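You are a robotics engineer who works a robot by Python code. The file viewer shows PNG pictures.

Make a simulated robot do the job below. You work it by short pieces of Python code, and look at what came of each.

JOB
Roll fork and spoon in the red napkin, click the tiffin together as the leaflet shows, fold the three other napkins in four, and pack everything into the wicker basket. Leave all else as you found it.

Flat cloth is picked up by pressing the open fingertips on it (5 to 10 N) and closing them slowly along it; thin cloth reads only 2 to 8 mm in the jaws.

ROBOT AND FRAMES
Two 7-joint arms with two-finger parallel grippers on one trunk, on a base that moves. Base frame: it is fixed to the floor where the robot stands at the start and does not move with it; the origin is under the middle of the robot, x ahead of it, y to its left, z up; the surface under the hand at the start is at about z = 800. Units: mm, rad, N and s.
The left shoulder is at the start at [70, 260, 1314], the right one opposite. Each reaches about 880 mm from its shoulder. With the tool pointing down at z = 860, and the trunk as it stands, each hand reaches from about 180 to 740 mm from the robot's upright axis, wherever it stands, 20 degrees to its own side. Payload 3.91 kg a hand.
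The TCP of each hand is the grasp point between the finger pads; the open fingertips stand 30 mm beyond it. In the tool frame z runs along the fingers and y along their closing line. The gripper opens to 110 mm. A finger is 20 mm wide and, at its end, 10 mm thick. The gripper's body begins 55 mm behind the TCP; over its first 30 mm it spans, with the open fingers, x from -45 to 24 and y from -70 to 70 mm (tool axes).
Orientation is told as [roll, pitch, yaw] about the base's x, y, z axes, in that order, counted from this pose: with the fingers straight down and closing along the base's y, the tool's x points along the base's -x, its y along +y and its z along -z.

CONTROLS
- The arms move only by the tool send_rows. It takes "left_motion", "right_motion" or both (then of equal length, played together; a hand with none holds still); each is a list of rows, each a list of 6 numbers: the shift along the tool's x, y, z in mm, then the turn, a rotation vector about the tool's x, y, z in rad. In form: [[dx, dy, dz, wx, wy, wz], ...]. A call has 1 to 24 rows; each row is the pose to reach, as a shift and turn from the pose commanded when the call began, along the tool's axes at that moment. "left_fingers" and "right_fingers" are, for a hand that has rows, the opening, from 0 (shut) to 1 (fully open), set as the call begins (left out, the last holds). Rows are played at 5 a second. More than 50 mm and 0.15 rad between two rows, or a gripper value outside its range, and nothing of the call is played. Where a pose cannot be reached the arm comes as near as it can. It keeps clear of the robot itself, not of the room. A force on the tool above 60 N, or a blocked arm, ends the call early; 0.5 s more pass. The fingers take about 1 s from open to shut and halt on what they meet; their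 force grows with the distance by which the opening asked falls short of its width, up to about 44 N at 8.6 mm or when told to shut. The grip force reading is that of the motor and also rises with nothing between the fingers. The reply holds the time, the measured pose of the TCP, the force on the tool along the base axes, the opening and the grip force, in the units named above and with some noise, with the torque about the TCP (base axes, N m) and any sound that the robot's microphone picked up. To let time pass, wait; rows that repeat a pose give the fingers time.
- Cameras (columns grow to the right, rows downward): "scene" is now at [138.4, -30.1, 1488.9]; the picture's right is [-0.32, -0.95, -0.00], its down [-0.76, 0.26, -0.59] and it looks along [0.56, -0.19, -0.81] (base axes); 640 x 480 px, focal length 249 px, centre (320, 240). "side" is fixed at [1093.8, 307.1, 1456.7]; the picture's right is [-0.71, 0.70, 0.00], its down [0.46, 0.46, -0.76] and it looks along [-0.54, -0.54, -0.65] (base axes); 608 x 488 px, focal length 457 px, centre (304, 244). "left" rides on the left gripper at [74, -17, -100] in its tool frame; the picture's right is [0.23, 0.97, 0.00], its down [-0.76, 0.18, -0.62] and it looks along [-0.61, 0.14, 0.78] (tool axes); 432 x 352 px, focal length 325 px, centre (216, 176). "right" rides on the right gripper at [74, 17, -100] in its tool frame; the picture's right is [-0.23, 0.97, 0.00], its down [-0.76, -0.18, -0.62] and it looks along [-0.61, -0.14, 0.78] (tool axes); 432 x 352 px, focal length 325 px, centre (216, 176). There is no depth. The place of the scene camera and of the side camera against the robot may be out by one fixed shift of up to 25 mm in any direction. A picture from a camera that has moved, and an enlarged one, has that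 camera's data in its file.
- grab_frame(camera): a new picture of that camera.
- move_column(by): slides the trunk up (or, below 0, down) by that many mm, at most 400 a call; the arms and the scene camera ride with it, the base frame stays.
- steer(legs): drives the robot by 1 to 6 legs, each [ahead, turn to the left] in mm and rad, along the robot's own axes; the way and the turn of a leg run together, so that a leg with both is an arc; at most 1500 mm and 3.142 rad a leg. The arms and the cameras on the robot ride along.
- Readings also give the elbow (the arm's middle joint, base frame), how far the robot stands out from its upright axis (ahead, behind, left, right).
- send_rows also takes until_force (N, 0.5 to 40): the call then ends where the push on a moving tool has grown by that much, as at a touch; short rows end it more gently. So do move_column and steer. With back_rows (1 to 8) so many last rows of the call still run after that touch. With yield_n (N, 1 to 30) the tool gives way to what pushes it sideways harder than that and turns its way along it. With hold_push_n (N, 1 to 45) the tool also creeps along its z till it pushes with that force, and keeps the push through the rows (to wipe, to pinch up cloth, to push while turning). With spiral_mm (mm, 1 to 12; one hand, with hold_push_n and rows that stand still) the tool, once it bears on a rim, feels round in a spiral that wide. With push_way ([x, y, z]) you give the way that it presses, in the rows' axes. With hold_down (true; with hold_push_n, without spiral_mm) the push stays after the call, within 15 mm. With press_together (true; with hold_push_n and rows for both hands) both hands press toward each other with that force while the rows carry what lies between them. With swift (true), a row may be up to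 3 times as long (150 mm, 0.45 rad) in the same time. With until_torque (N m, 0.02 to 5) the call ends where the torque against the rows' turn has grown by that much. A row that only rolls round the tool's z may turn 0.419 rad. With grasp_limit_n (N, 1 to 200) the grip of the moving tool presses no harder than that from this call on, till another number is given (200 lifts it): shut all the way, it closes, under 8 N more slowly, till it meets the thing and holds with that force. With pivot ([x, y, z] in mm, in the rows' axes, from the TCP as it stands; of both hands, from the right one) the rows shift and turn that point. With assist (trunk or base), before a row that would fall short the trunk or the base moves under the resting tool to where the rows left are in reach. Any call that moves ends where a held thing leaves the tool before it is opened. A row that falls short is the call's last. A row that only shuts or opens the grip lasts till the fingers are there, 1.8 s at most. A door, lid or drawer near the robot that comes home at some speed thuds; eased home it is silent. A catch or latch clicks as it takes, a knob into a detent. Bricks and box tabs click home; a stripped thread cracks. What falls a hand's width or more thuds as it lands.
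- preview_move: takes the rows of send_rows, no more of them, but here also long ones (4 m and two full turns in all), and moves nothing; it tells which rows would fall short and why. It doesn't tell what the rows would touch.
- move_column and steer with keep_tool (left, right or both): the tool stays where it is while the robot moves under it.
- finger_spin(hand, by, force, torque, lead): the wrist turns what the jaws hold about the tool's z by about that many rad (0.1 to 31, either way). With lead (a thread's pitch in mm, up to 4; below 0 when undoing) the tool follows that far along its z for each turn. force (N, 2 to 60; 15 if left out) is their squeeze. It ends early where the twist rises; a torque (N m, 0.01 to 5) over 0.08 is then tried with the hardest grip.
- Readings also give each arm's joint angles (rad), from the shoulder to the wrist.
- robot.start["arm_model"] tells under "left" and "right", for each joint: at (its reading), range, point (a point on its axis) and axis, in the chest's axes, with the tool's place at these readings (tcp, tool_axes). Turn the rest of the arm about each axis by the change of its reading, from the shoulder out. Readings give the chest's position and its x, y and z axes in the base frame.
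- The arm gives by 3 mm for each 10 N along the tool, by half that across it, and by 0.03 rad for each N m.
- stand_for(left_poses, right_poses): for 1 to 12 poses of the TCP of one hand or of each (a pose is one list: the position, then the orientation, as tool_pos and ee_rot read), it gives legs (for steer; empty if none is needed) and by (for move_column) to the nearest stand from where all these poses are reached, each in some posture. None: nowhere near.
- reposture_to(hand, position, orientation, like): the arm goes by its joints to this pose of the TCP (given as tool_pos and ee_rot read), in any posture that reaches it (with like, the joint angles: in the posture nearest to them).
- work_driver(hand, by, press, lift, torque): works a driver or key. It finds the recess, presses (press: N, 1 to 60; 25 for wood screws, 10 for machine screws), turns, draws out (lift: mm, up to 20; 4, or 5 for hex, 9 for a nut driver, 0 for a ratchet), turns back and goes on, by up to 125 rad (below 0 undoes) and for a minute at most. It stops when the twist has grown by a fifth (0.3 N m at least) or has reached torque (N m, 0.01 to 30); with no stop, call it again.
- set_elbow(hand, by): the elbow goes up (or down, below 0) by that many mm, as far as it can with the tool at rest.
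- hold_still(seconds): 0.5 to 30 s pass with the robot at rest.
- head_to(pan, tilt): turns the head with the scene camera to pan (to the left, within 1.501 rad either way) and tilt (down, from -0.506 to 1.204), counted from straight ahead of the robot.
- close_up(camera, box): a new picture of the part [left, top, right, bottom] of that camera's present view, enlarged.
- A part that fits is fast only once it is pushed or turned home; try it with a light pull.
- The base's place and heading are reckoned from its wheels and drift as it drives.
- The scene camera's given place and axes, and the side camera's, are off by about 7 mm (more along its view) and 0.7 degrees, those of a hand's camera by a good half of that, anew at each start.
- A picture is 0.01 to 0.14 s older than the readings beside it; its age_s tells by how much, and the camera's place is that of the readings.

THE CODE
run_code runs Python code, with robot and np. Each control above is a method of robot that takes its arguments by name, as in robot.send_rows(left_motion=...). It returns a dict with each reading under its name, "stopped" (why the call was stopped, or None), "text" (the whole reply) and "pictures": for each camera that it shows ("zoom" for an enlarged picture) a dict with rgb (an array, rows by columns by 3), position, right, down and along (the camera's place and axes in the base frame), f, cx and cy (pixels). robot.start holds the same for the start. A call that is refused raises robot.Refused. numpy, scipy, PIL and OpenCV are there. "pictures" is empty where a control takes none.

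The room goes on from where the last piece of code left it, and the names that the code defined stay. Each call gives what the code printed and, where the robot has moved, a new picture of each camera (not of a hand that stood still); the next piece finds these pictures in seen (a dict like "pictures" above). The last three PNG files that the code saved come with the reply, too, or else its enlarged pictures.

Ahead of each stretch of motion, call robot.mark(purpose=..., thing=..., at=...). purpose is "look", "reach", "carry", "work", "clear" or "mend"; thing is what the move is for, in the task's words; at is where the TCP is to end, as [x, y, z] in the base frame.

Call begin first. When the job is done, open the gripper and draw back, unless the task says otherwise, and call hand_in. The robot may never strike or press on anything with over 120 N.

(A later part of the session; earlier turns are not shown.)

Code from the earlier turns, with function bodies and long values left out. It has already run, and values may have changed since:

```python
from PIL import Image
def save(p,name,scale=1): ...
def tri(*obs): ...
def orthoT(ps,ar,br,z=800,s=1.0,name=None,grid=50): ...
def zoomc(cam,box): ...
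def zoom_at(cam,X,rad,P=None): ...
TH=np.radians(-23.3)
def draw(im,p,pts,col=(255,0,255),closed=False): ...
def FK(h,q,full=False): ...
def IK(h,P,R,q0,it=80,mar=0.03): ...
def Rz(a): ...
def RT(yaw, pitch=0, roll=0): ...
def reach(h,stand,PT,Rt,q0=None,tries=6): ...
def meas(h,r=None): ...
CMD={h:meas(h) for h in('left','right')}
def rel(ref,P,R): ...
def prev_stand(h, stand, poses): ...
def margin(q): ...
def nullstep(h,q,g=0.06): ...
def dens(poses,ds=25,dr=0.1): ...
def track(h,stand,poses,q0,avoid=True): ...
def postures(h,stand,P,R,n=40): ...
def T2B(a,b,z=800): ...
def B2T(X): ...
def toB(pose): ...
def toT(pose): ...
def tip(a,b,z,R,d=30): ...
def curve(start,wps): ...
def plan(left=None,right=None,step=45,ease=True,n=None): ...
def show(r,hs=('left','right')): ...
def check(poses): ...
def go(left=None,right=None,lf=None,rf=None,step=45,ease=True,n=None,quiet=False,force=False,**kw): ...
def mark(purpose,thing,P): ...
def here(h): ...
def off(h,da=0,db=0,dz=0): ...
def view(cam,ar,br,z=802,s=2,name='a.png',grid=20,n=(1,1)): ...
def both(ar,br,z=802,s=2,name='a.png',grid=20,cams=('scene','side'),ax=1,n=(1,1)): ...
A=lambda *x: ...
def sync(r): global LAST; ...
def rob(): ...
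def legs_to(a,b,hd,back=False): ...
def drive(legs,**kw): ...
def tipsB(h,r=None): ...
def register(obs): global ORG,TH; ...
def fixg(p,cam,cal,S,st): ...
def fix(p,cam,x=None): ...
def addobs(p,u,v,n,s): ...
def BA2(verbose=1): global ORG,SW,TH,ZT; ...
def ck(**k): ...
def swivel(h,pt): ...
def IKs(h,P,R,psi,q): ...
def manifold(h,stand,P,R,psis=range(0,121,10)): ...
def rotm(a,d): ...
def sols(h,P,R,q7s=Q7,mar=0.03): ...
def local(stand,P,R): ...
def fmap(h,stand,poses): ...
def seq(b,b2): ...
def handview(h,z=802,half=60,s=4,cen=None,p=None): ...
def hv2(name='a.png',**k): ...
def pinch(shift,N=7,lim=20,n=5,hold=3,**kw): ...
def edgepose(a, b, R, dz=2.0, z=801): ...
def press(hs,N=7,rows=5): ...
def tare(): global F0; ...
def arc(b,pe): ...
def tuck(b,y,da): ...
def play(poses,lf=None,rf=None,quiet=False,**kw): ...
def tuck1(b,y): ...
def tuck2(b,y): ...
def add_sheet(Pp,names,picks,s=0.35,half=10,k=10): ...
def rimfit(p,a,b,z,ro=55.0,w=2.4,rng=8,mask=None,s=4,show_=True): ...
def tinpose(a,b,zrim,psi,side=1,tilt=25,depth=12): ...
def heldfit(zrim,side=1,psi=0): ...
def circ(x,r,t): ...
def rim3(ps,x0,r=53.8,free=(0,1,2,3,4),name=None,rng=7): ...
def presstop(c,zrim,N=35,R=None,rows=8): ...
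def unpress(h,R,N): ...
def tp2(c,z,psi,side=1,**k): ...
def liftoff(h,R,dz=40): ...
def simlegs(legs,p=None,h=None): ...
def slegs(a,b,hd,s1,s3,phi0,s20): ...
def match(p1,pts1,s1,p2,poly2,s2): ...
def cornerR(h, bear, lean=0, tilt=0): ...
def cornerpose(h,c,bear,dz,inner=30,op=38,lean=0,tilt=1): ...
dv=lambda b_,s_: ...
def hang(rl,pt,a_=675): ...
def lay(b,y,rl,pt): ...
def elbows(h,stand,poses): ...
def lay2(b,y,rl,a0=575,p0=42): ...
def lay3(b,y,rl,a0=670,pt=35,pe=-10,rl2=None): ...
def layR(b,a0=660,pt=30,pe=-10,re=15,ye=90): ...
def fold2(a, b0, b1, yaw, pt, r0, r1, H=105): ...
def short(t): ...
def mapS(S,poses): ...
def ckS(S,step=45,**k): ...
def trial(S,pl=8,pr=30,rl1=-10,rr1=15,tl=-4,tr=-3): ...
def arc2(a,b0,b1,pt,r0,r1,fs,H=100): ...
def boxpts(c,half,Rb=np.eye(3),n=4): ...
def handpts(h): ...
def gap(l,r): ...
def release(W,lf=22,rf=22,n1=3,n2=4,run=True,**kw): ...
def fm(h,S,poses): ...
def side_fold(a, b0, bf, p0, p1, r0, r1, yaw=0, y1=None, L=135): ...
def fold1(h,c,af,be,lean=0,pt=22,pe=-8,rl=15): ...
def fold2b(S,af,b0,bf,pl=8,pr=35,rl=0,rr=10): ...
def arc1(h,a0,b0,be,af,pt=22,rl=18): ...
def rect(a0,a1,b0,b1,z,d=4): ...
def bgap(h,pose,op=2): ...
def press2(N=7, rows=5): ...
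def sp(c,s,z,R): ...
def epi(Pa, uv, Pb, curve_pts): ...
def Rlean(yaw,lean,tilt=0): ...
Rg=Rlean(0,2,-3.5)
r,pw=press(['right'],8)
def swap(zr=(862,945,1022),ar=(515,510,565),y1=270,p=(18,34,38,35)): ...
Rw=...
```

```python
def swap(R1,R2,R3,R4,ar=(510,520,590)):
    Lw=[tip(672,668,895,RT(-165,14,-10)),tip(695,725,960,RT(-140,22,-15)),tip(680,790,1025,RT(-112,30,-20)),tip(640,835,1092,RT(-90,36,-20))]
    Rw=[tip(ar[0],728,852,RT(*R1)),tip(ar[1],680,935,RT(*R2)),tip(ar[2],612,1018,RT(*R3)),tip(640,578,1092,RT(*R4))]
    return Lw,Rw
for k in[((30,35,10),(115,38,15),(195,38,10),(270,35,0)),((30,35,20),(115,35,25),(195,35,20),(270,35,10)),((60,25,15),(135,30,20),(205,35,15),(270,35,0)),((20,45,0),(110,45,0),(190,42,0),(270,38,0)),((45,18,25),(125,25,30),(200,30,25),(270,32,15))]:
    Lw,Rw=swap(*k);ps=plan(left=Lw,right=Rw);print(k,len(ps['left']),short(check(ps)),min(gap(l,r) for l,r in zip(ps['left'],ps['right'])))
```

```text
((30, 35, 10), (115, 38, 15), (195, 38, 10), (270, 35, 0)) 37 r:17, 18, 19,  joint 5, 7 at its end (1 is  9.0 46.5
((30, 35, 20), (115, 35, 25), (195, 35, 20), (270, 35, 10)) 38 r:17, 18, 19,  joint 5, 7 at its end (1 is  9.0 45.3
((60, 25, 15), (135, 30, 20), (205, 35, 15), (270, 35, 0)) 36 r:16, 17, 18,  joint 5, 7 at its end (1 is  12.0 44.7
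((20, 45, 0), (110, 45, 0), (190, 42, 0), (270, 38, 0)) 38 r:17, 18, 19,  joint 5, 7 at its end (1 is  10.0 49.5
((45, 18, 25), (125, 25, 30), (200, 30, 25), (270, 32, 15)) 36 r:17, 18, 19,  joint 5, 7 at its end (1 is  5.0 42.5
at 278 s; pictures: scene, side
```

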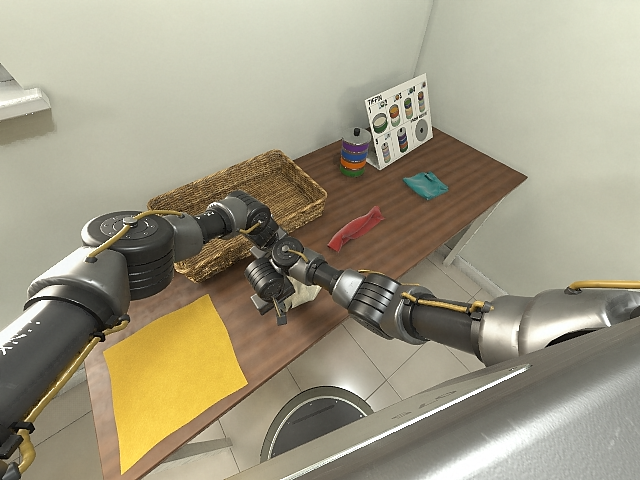

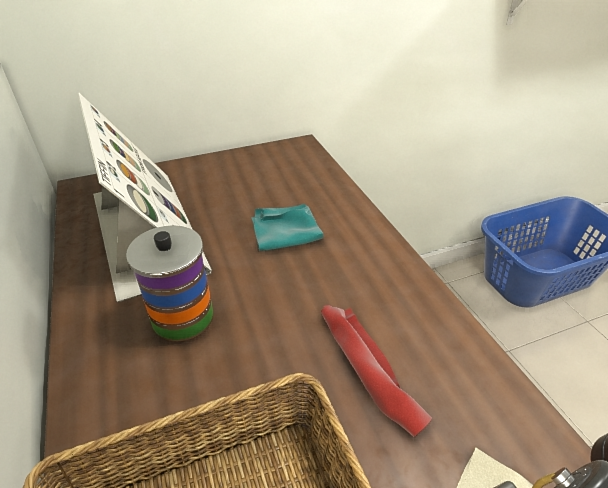

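```python
Lw,Rw=swap((30,35,10),(115,38,15),(195,38,10),(270,35,0))
mark('mend','white napkin',Rw[-1][0])
r=go(left=Lw[:1],right=Rw[:1],step=40)
ps=plan(left=Lw[1:],right=Rw[1:]);t=short(check(ps));print(t)
if t!='OK':
    r=robot.set_elbow(hand='right',by=90);sync(r);show(r,['right'])
    ps=plan(left=Lw[1:],right=Rw[1:]);print(short(check(ps)))
```

```text
left T [664.6 673.4 924.1] zdir [0.24, -0.17, -0.95] open 2.0 grip 22.3 F [-0.  -0.2  0.2] q [1.3, -0.08, -1.91, 0.97, -0.94, -0.26, 0.07] elb [ 556.  929. 1275.]
right T [491.7 722.9 873.5] zdir [0.57, 0.14, -0.81] open 1.8 grip 26.0 F [ 0.1  0.3 -0.5] q [0.7, 0.38, -1.59, 1.78, -0.25, -1.07, 1.15] elb [ 260.  423. 1106.]
t 280.1 chest z 1384.7 stopped None ["left joints allow a turn about the tool's z of: [3.491, -4.887]", "right joints allow a turn about the tool's z of: [3.142, -5.236]"]
r:18, 19, 20,  joint 5, 7 at its end (1 is  4.0
right T [491.8 723.7 873.6] zdir [0.57, 0.14, -0.81] open 1.8 grip 26.9 F [-0.3  0.3 -0.1] q [1.08, 0.25, -2.1, 1.78, -0.29, -1.01, 1.74] elb [ 359.  438. 1195.]
t 281.4 chest z 1384.9 stopped None []
r:18, 19, 20,  joint 5, 7 at its end (1 is  4.0
at 281 s; pictures: scene, right, left, side
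```

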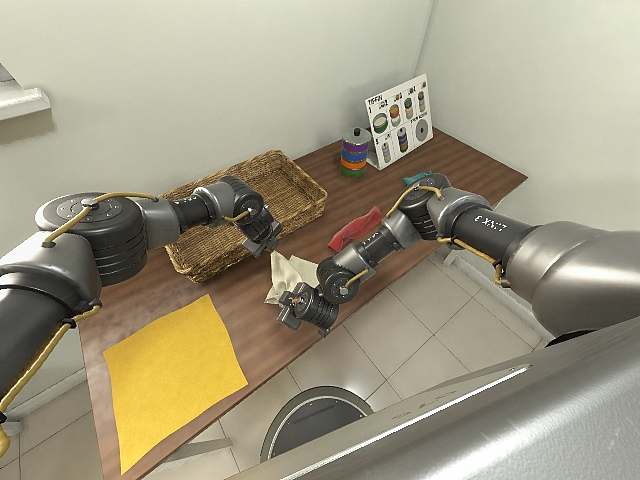

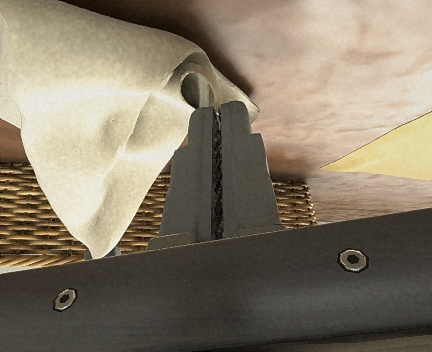

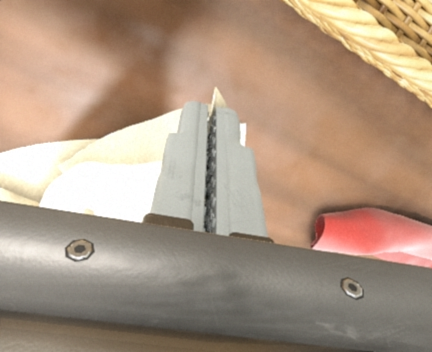

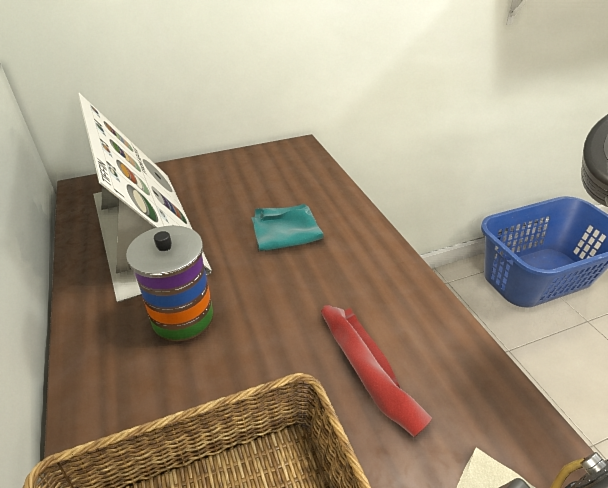

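```python
def check(poses):
    n=len(next(iter(poses.values())));ix=np.unique(np.linspace(0,n-1,min(n,24)).round().astype(int));a={}
    for h,ps in poses.items():
        rows=[list(rel(CMD[h],*ps[i])) for i in ix];prev=np.zeros(3)
        for r_ in rows:
            w=np.array(r_[3:]);n_=np.linalg.norm(w)
            if n_>1e-6:
                w2=w*(1-2*np.pi/n_)
                if np.linalg.norm(w2-prev)<np.linalg.norm(w-prev): w=w2
            r_[3:]=[float(x) for x in w];prev=w
        a[h+'_motion']=rows
    return robot.preview_move(**a)['text']
ps=plan(left=Lw[1:],right=Rw[1:]);print(check(ps))
p,hd=rob();S=(p[0],p[1],hd,p[2]);fmap('right',S,[toT(x) for x in ps['right']][::2])
```

```text
every row is in reach
                      -3        -2        -1        0         1         2         3
 491  721  879 p  35 |                    ddddddddddddddddddOOOOOOOOOOOOOO         |
 489  713  895 p  36 |                 dddddddddddddddddddOOOOOOOOOOOOO            |
 490  703  911 p  37 |               dddddddddddddddddddOOOOOOOOOOOO               |
 493  694  928 p  38 |             dddddddddddddddddddOOOOOOOOOO                   |
 497  683  944 p  38 |            dddddddddddddddddddOOOOOOOO                      |
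 502  672  960 p  38 |            dddddddddddddddddOOOOOOO                         |
 511  660  976 p  38 |              ddddddddddddddOOOOOO                           |
 525  646  992 p  37 |                      ddddOOOOOO                      ddddd  |
 541  632 1008 p  37 |                      ddOOOOO                        ddddddd |
 556  619 1024 p  38 |                    ddOOOOO                        dddddddd  |
 570  609 1039 p  38 |                  ddOOOO                         dddddddd    |
 581  601 1055 p  37 |                ddOOOO                          dddddddd     |
 592  594 1070 p  36 |               OOOOO                          ddddddddd      |
 602  587 1084 p  35 |             OOOO                           ddddddddd        |
 612  582 1099 p  35 |          dOOOO                           ddddddddd          |
 621  579 1113 p  35 |        OOOOO                           dddddddddd           |
at 281 s; pictures: scene, side
```

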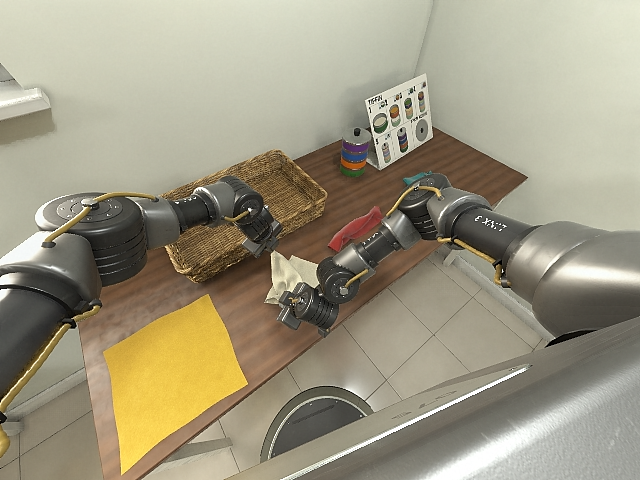

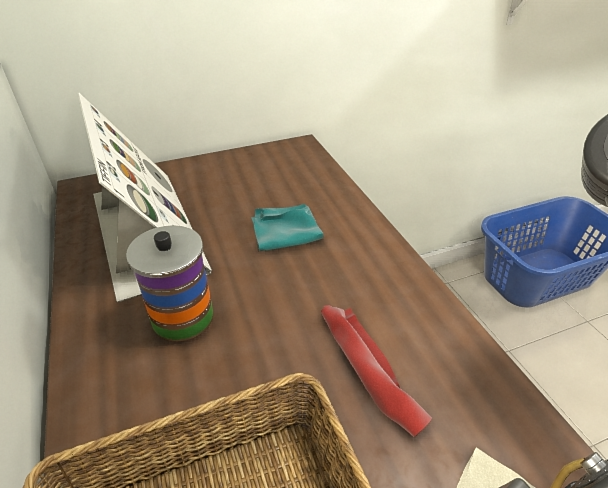

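```python
n=len(ps['left']);k=21
r=play({h:v[:k] for h,v in ps.items()});rest={h:v[k:] for h,v in ps.items()}
save(zoom_at('scene',T2B(620,700,930),200),'a.png',2)
```

```text
left T [ 668.9  787.1 1038.9] zdir [0.48, -0.29, -0.83] open 2.0 grip 22.8 F [ 0.2 -0.6  0.9] q [1.34, 0.38, -1.65, 1.78, -1.14, -0.77, 1.16] elb [ 604. 1095. 1301.]
right T [ 570.6  608.6 1039. ] zdir [0.61, 0.13, -0.78] open 1.6 grip 26.5 F [-0.4  0.4 -0.3] q [1.62, 0.42, -2.19, 1.99, -0.51, -0.71, -0.78] elb [ 373.  366. 1383.]
t 286.1 chest z 1384.5 stopped None ["left joints allow a turn about the tool's z of: [4.538, -1.92]", "right joints allow a turn about the tool's z of: [4.014, -2.269]"]
at 287 s; pictures: scene, right, left, side, a.png
```

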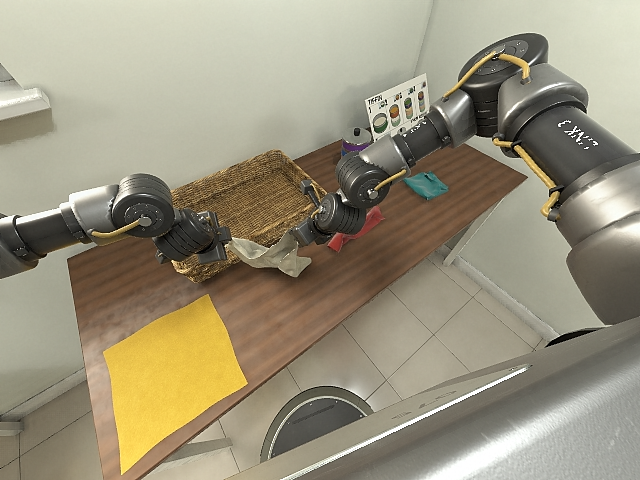

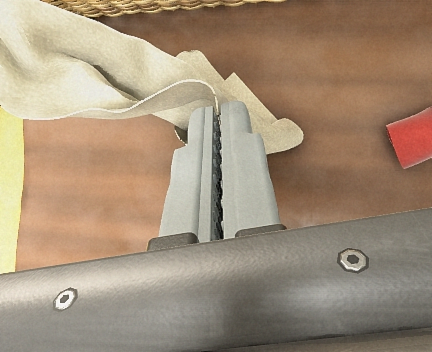

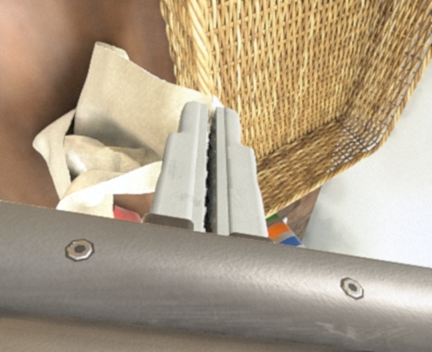

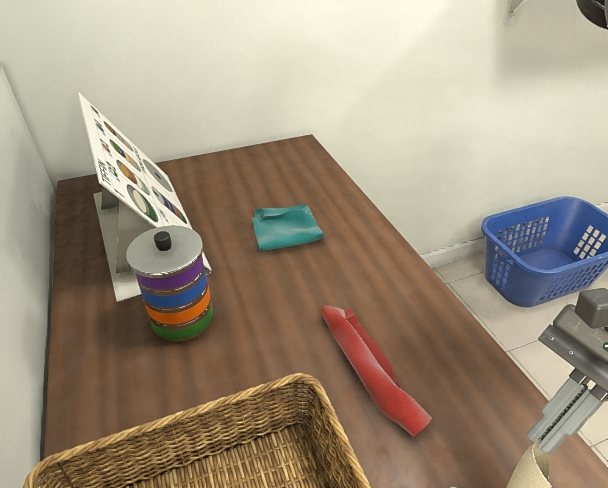

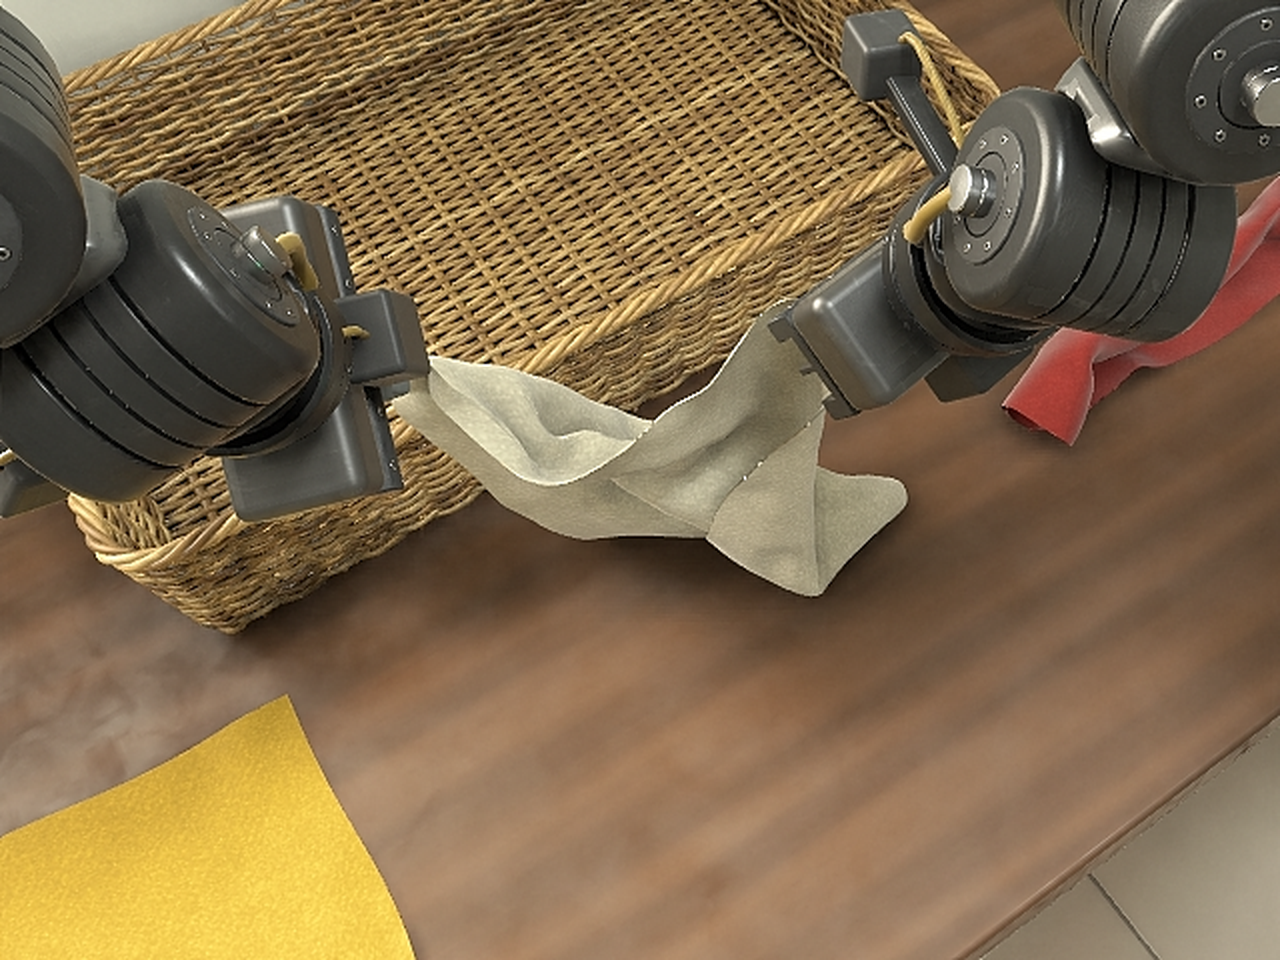

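```python
r=play(rest)
save(zoom_at('scene',T2B(640,700,950),200),'a.png',2)
```

```text
left T [ 622.1  842.  1115. ] zdir [0.59, -0.27, -0.76] open 2.0 grip 22.9 F [ 0.6 -2.6  0.7] q [1.68, 0.34, -1.92, 2.21, -1.4, -0.8, 2.33] elb [ 612. 1077. 1412.]
right T [ 622.   578.6 1117.7] zdir [0.58, -0.0, -0.82] open 1.6 grip 26.5 F [-0.1  2.5  0. ] q [1.86, 0.32, -2.18, 1.88, -0.76, -0.46, -1.99] elb [ 384.  400. 1470.]
t 289.2 chest z 1383.8 stopped None ["left joints allow a turn about the tool's z of: [5.236, -0.698]", "right joints allow a turn about the tool's z of: [5.236, -1.047]"]
at 290 s; pictures: scene, right, left, side, a.png
```

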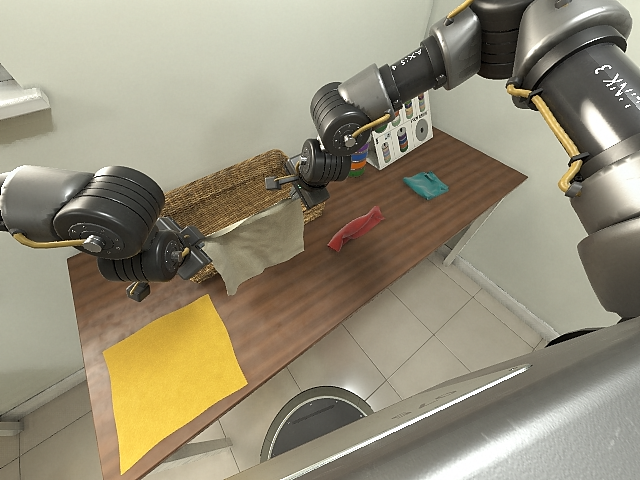

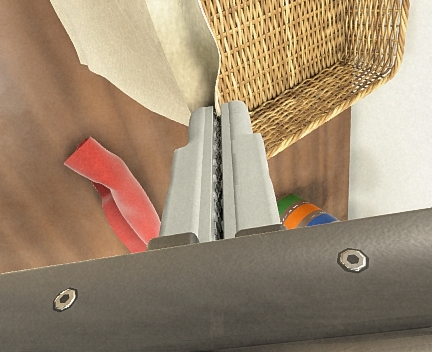

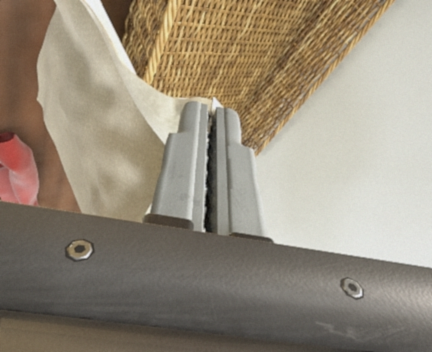

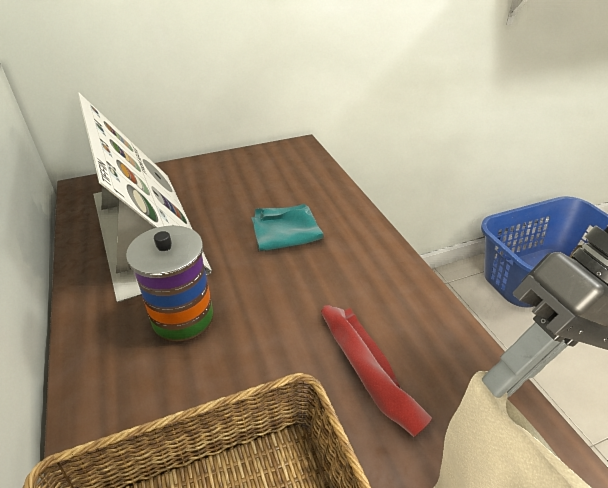

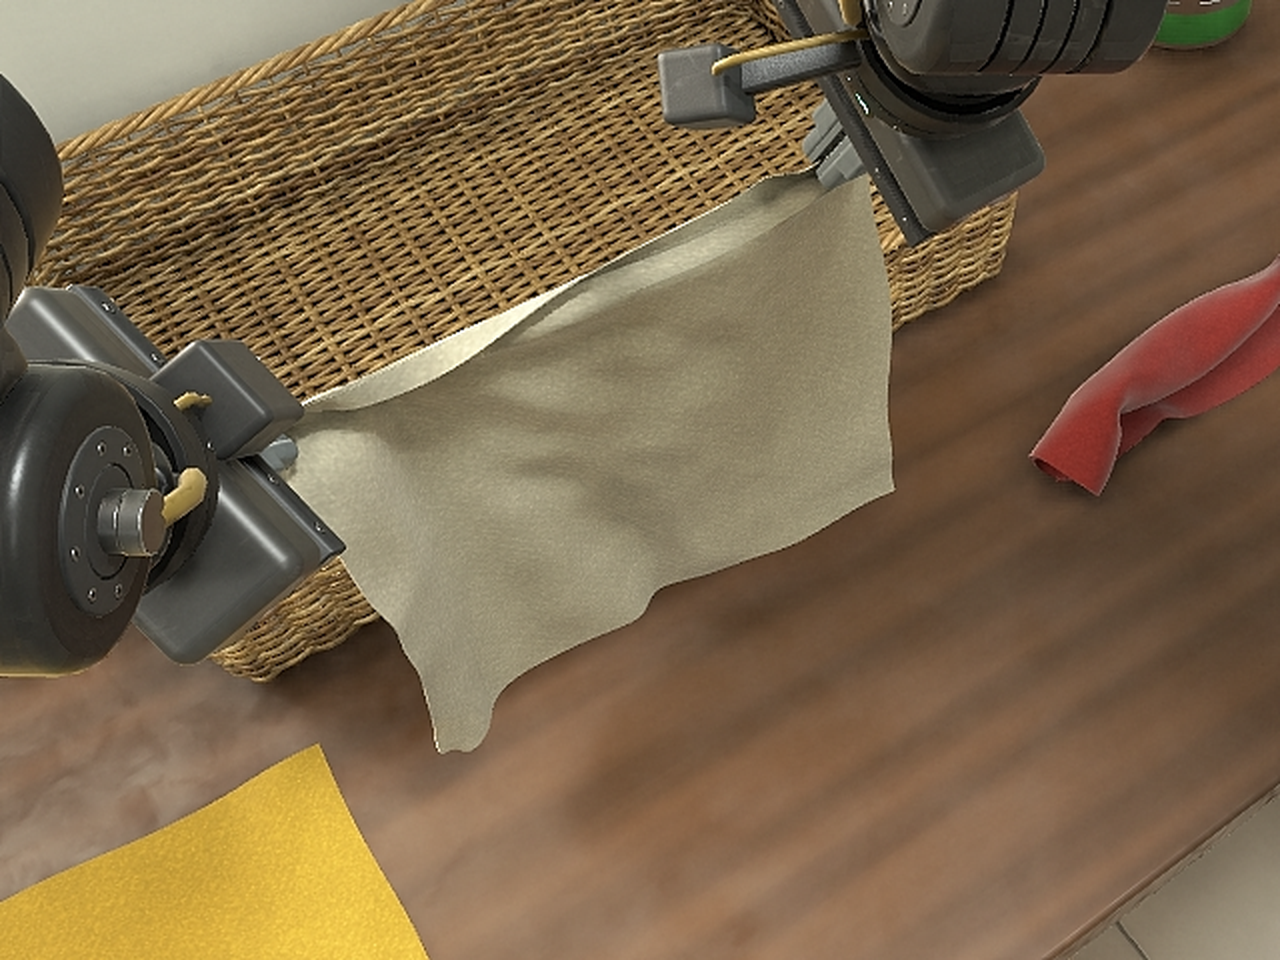

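```python
Zs=zoom_at('scene',T2B(640,700,950),200)
Pl=zoomc('left',[0,0,216,176]);Pr=zoomc('right',[20,0,260,196]);Zc=zoom_at('scene',T2B(620,820,840),50)
save(Pl,'a.png',2);save(Pr,'b.png',2);save(Zc,'c.png',1.5)
```

```text
at 291 s; pictures: a.png, b.png, c.png
```

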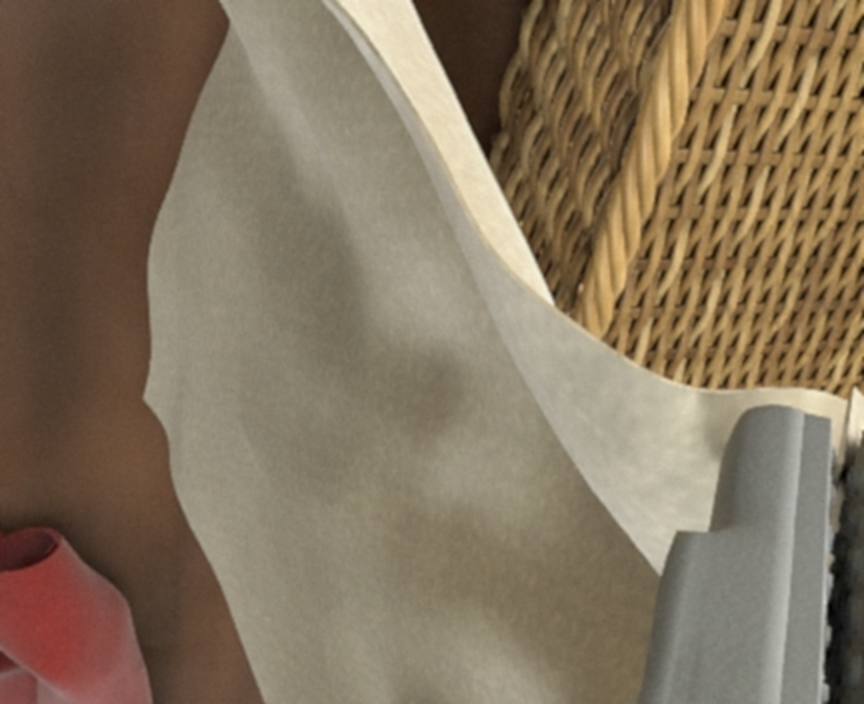

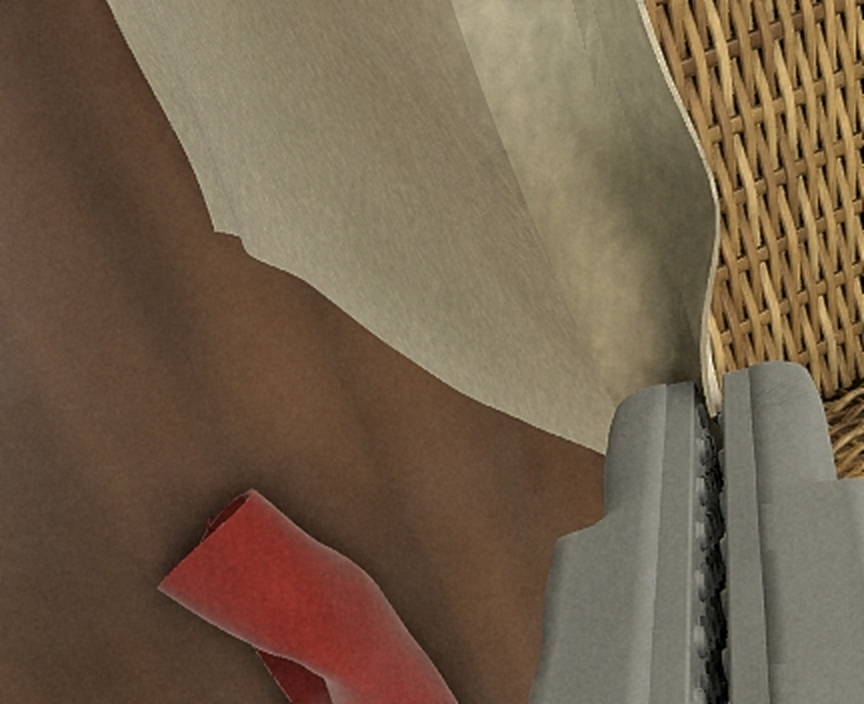

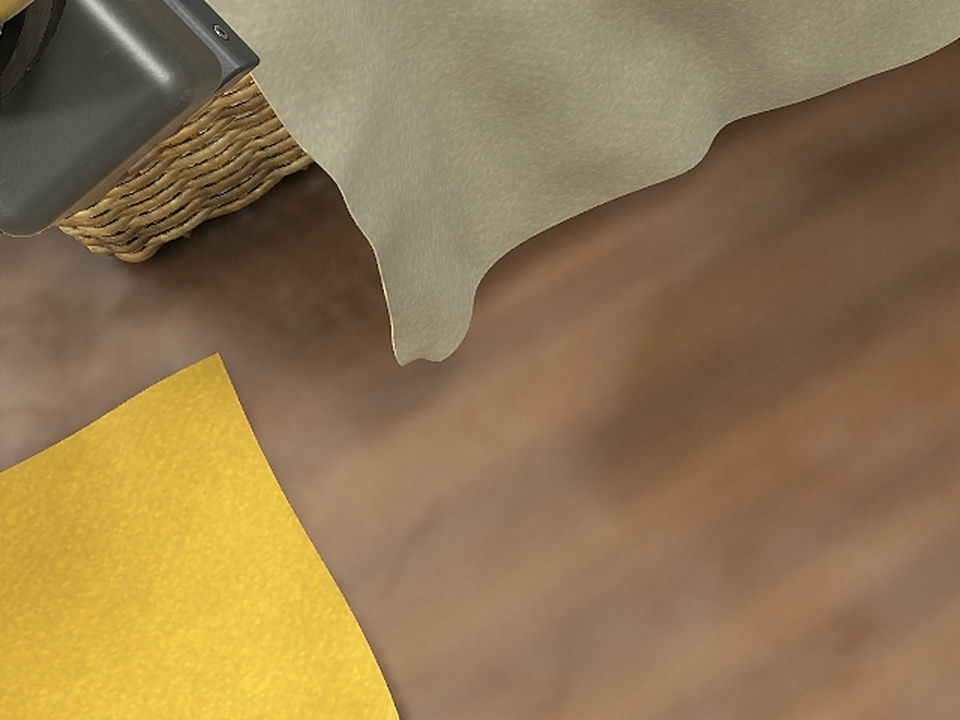

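```python
X,e=tri((Zs,894/2,490/2),(Pl,144/2,398/2),(Pr,214/2,232/2));print(B2T(X),e)
def layw(b,y,rl,a1=672,af=472):
    return [tip(a1,b,1082,RT(y,35,rl)),tip(a1-32,b,1056,RT(y,35,rl)),tip(af+118,b,1028,RT(y,35,rl)),tip(af+68,b,990,RT(y,30,rl)),tip(af,b,935,RT(y,22,rl*.7)),tip(af+12,b,905,RT(y,17,rl*.7)),tip(af+66,b,876,RT(y,8,rl))]
Lw=layw(833,-90,-18);Rw=layw(579,270,12)
Le=tip(600,833,811,RT(-90,-6,-18));Re=tip(600,579,811,RT(270,-2,20))
ps=plan(left=Lw+[Le],right=Rw+[Re],step=26);print(len(ps['left']),short(check(ps)),min(gap(l,r) for l,r in zip(ps['left'],ps['right'])))
```

```text
[638.1 562.  820.9] [1.5, 3.0, 1.6]
21 OK 142.0
at 291 s; pictures: scene, side
```

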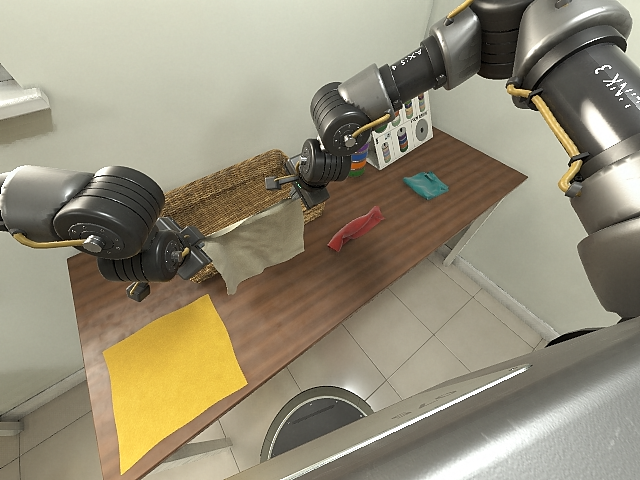

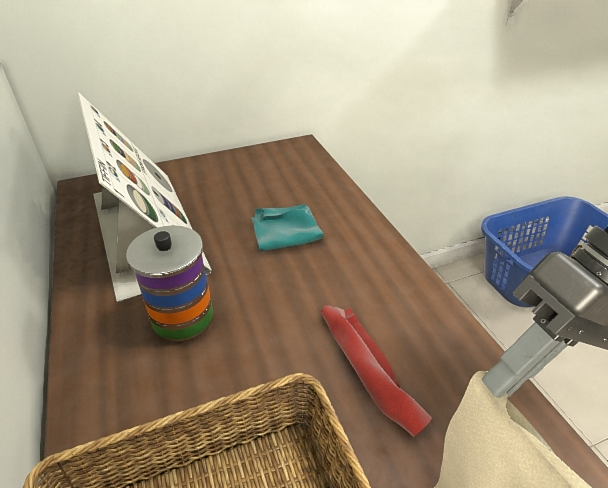

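```python
mark('work','white napkin',Lw[4][0])
r=go(left=Lw[:5],right=Rw[:5],step=24)
both((400,720),(500,920),s=2,name='a.png',cams=('scene',),n=(1,1))
```

```text
left T [461.1 839.7 962.4] zdir [0.38, -0.21, -0.9] open 2.0 grip 22.8 F [ 0.6 -0.5  0.7] q [1.46, -0.08, -2.31, 2.2, -1.29, -0.9, 2.72] elb [ 570.  931. 1323.]
right T [461.3 574.5 962. ] zdir [0.37, 0.13, -0.92] open 1.6 grip 26.4 F [-0.2  0.9  0.2] q [1.46, 0.56, -2.18, 2.07, -0.64, -0.65, -2.18] elb [ 333.  329. 1331.]
t 293.8 chest z 1384.8 stopped None ["left joints allow a turn about the tool's z of: [5.76, -0.175]", "right joints allow a turn about the tool's z of: [5.236, -0.873]"]
at 294 s; pictures: scene, right, left, side, a.png
```

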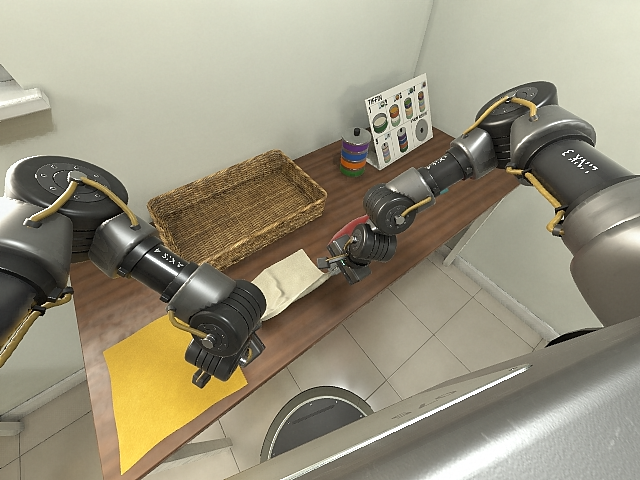

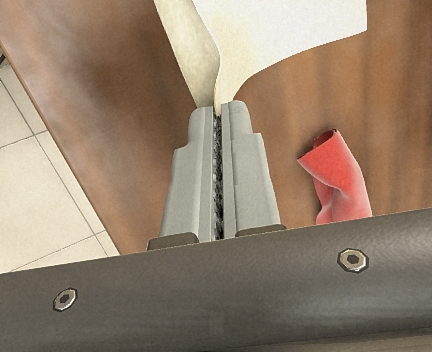

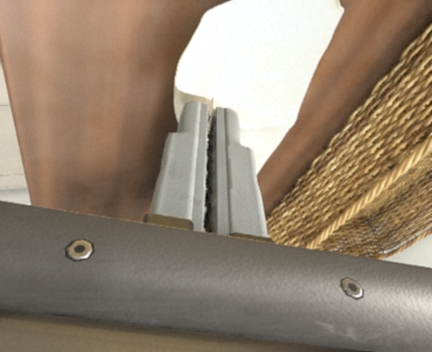

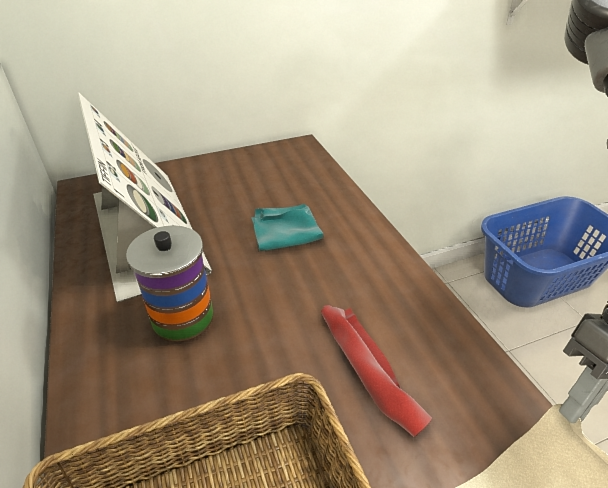

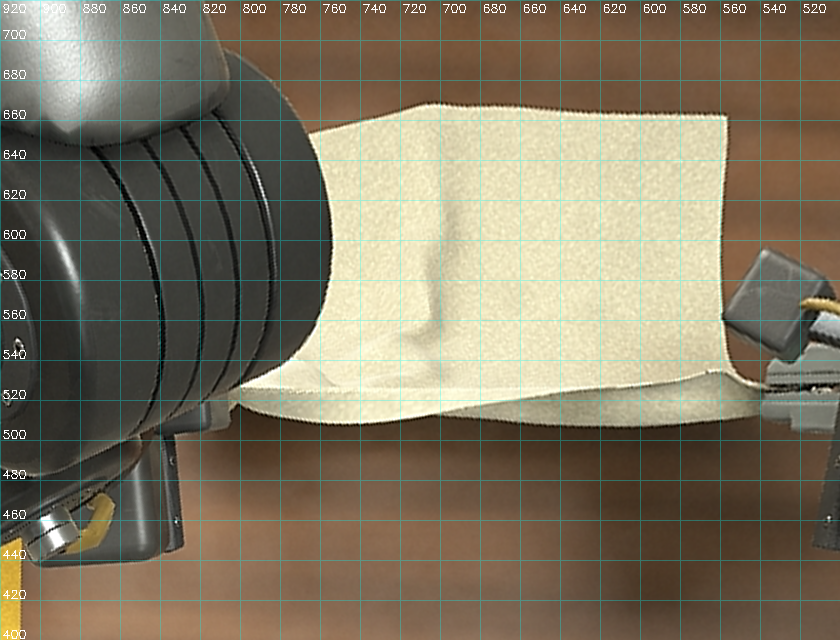

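```python
Pl=zoomc('left',[150,0,432,230]);save(Pl,'a.png',2.5);orthoT(Pl,(460,720),(640,920),802,3,'b.png',20)
```

```text
at 294 s; pictures: a.png, b.png
```

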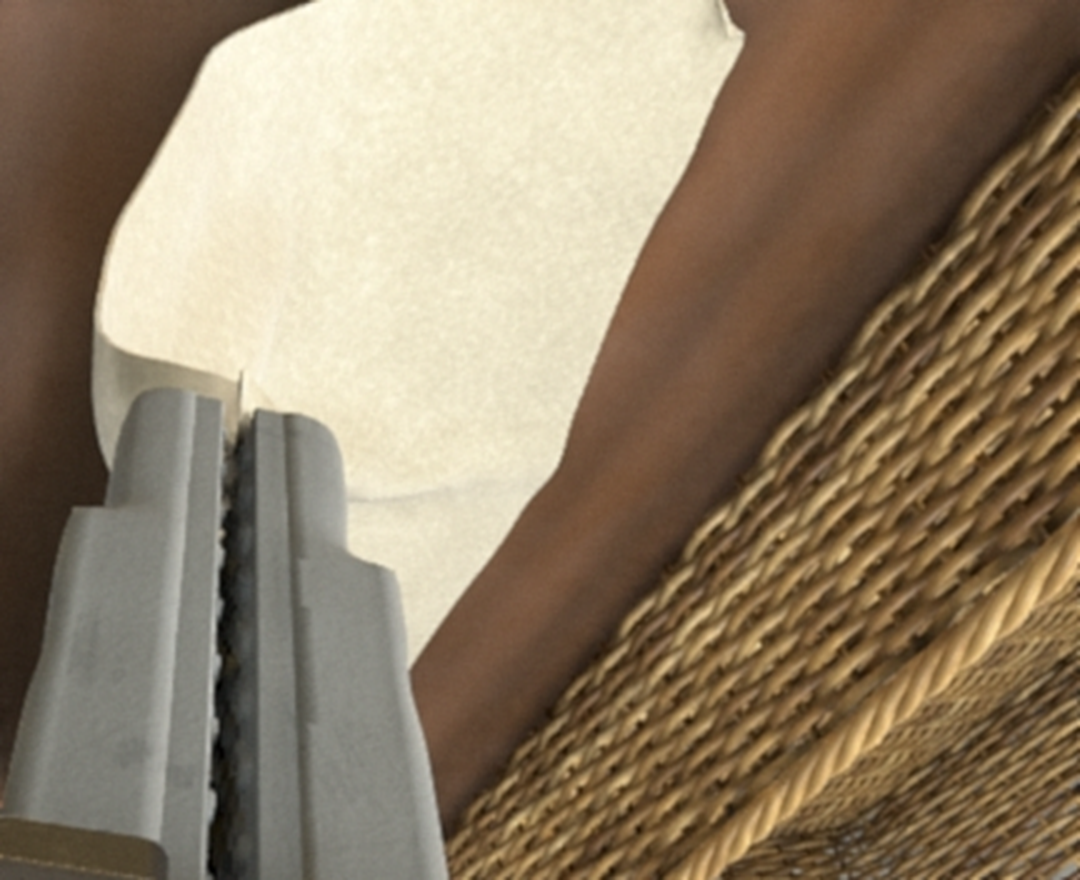

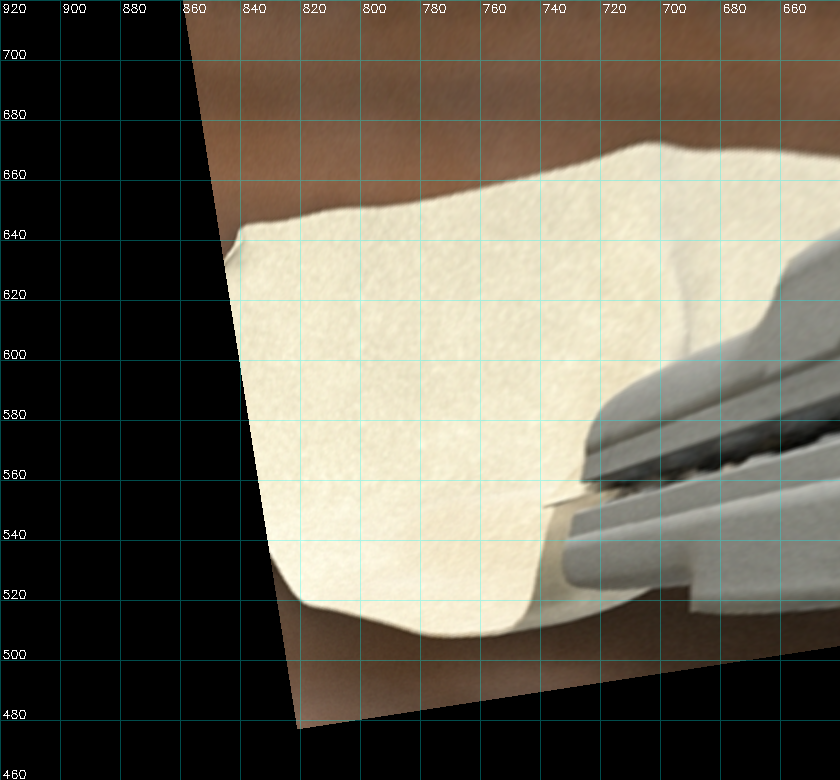

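```python
def back(b,y,rl,a0,yy=0): return [tip(a0,b,928,RT(y+yy,22,rl*.6)),tip(a0+10,b,895,RT(y+yy,17,rl*.7)),tip(a0+62,b,868,RT(y,10,rl)),tip(a0+110,b,845,RT(y,4,rl))]
for a0,yy in((432,0),(432,-15),(440,-15),(425,-20)):
    Lw=back(833,-90,-18,a0,yy);Rw=back(579,270,14,a0)
    print(a0,yy,short(check(plan(left=Lw+[tip(600,833,811,RT(-90,-6,-18))],right=Rw+[tip(608,579,811,RT(270,-2,20))],step=26))))
```

```text
432 0 OK
432 -15 OK
440 -15 OK
425 -20 OK
at 294 s; pictures: scene, side
```

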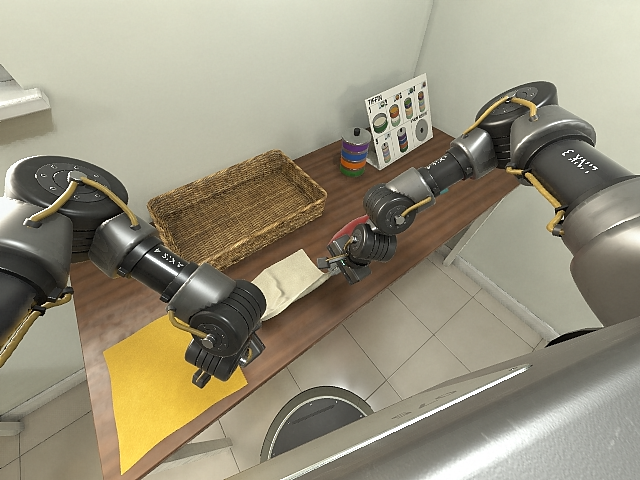

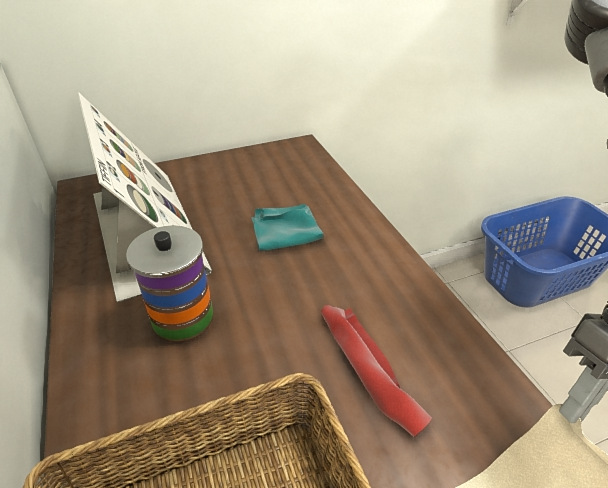

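```python
def back(b,y,rl): return [tip(425,b,930,RT(y,22,rl*.6)),tip(452,b,920,RT(y,19,rl*.7)),tip(505,b,886,RT(y,10,rl)),tip(555,b,856,RT(y,5,rl))]
Lw=back(833,-90,-18);Rw=back(579,270,16)
mark('work','white napkin',Lw[-1][0])
r=go(left=Lw,right=Rw,step=24)
both((400,720),(500,920),s=2,name='a.png',cams=('scene',),n=(1,1))
hv2('b.png',half=90,z=802,s=3,cen=None)
```

```text
left T [552.3 840.9 884.7] zdir [0.09, -0.31, -0.95] open 1.8 grip 22.2 F [-0.6 -0.2  0.3] q [1.31, 0.4, -2.16, 1.77, -0.58, -0.46, 1.51] elb [ 596. 1108. 1274.]
right T [552.  570.2 885. ] zdir [0.09, 0.27, -0.96] open 1.6 grip 26.5 F [-0.3  0.7 -0.2] q [1.33, 0.36, -2.09, 1.36, -0.68, 0.05, -2.43] elb [ 373.  390. 1282.]
t 296.4 chest z 1384.3 stopped None ["left joints allow a turn about the tool's z of: [4.712, -1.745]", "right joints allow a turn about the tool's z of: [5.934, -0.873]"]
at 297 s; pictures: scene, right, left, side, a.png, b.png
```

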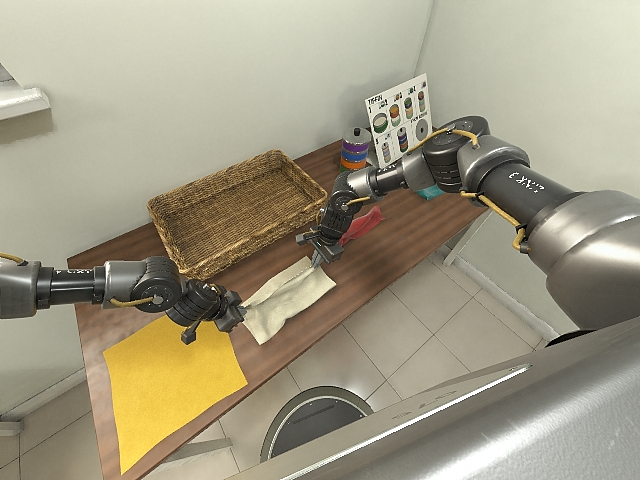

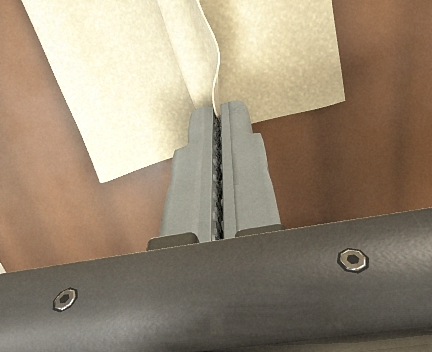

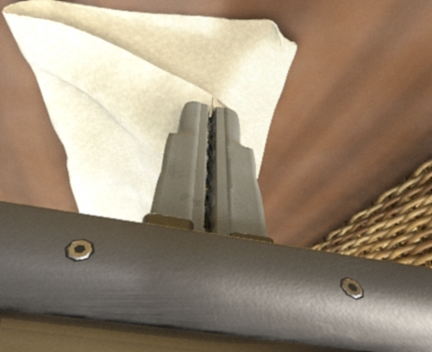

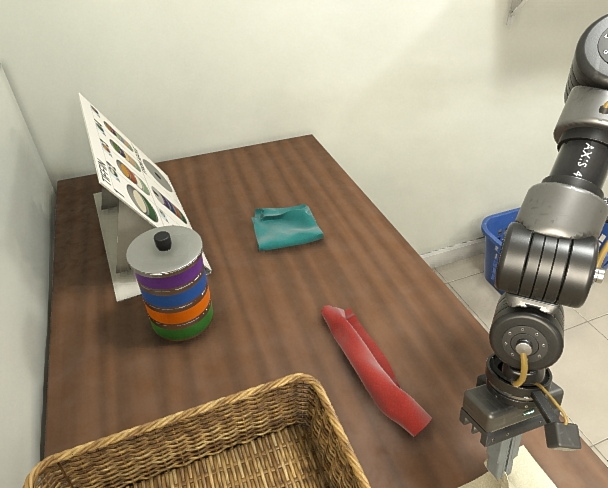

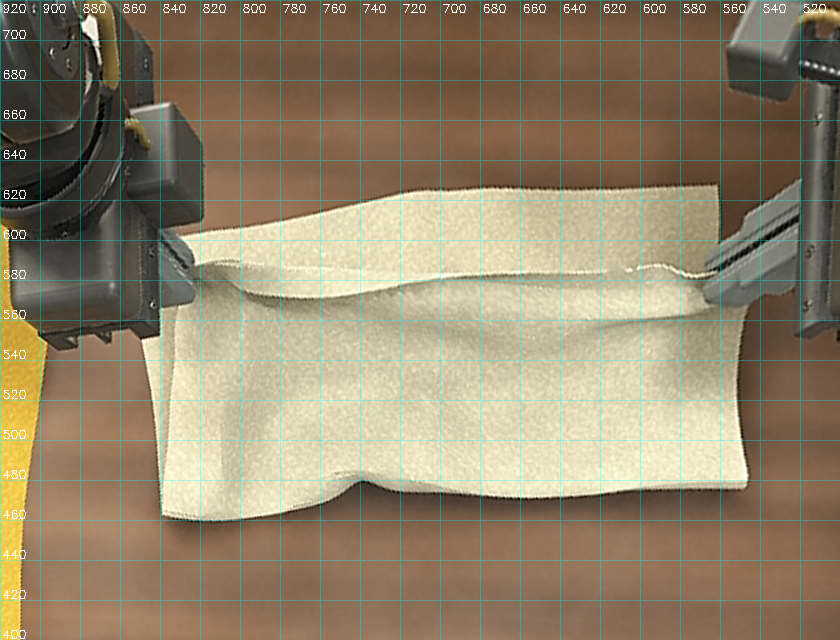

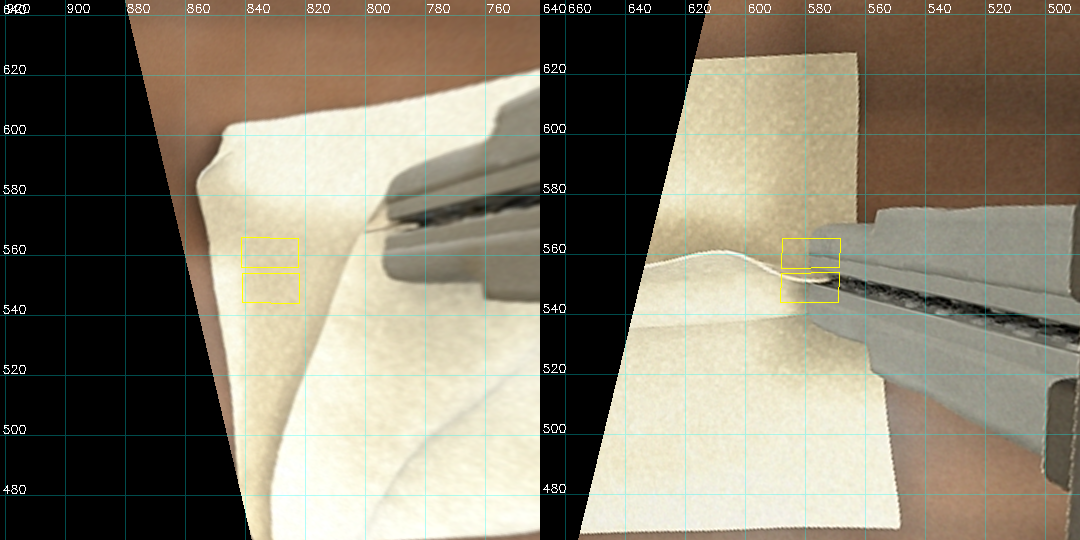

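```python
Lw=[tip(573,835,832,RT(-87,0,-18)),tip(583,836,811,RT(-85,-6,-18))];Rw=[tip(590,581,834,RT(272,1,18)),tip(608,583,811,RT(275,-2,20))]
mark('work','white napkin',Lw[-1][0])
r=go(left=Lw,right=Rw,step=22)
both((400,720),(500,920),s=2,name='a.png',cams=('scene',),n=(1,1))
hv2('b.png',half=60,z=803,s=4,cen=None)
```

```text
left T [585.8 845.6 839.2] zdir [-0.1, -0.31, -0.95] open 1.8 grip 23.0 F [-0.5  0.2  0.3] q [1.23, 0.37, -2.13, 1.43, -0.56, -0.06, 1.4] elb [ 587. 1102. 1247.]
right T [608.9 573.1 838.9] zdir [-0.03, 0.34, -0.94] open 1.6 grip 26.4 F [-0.5  0.6  0.1] q [1.2, 0.04, -2.26, 0.62, -0.67, 0.61, -2.66] elb [ 407.  503. 1230.]
t 298.4 chest z 1384.3 stopped None ["left joints allow a turn about the tool's z of: [4.538, -2.443]", "right joints allow a turn about the tool's z of: [5.934, -0.698]"]
at 298 s; pictures: scene, right, left, side, a.png, b.png
```

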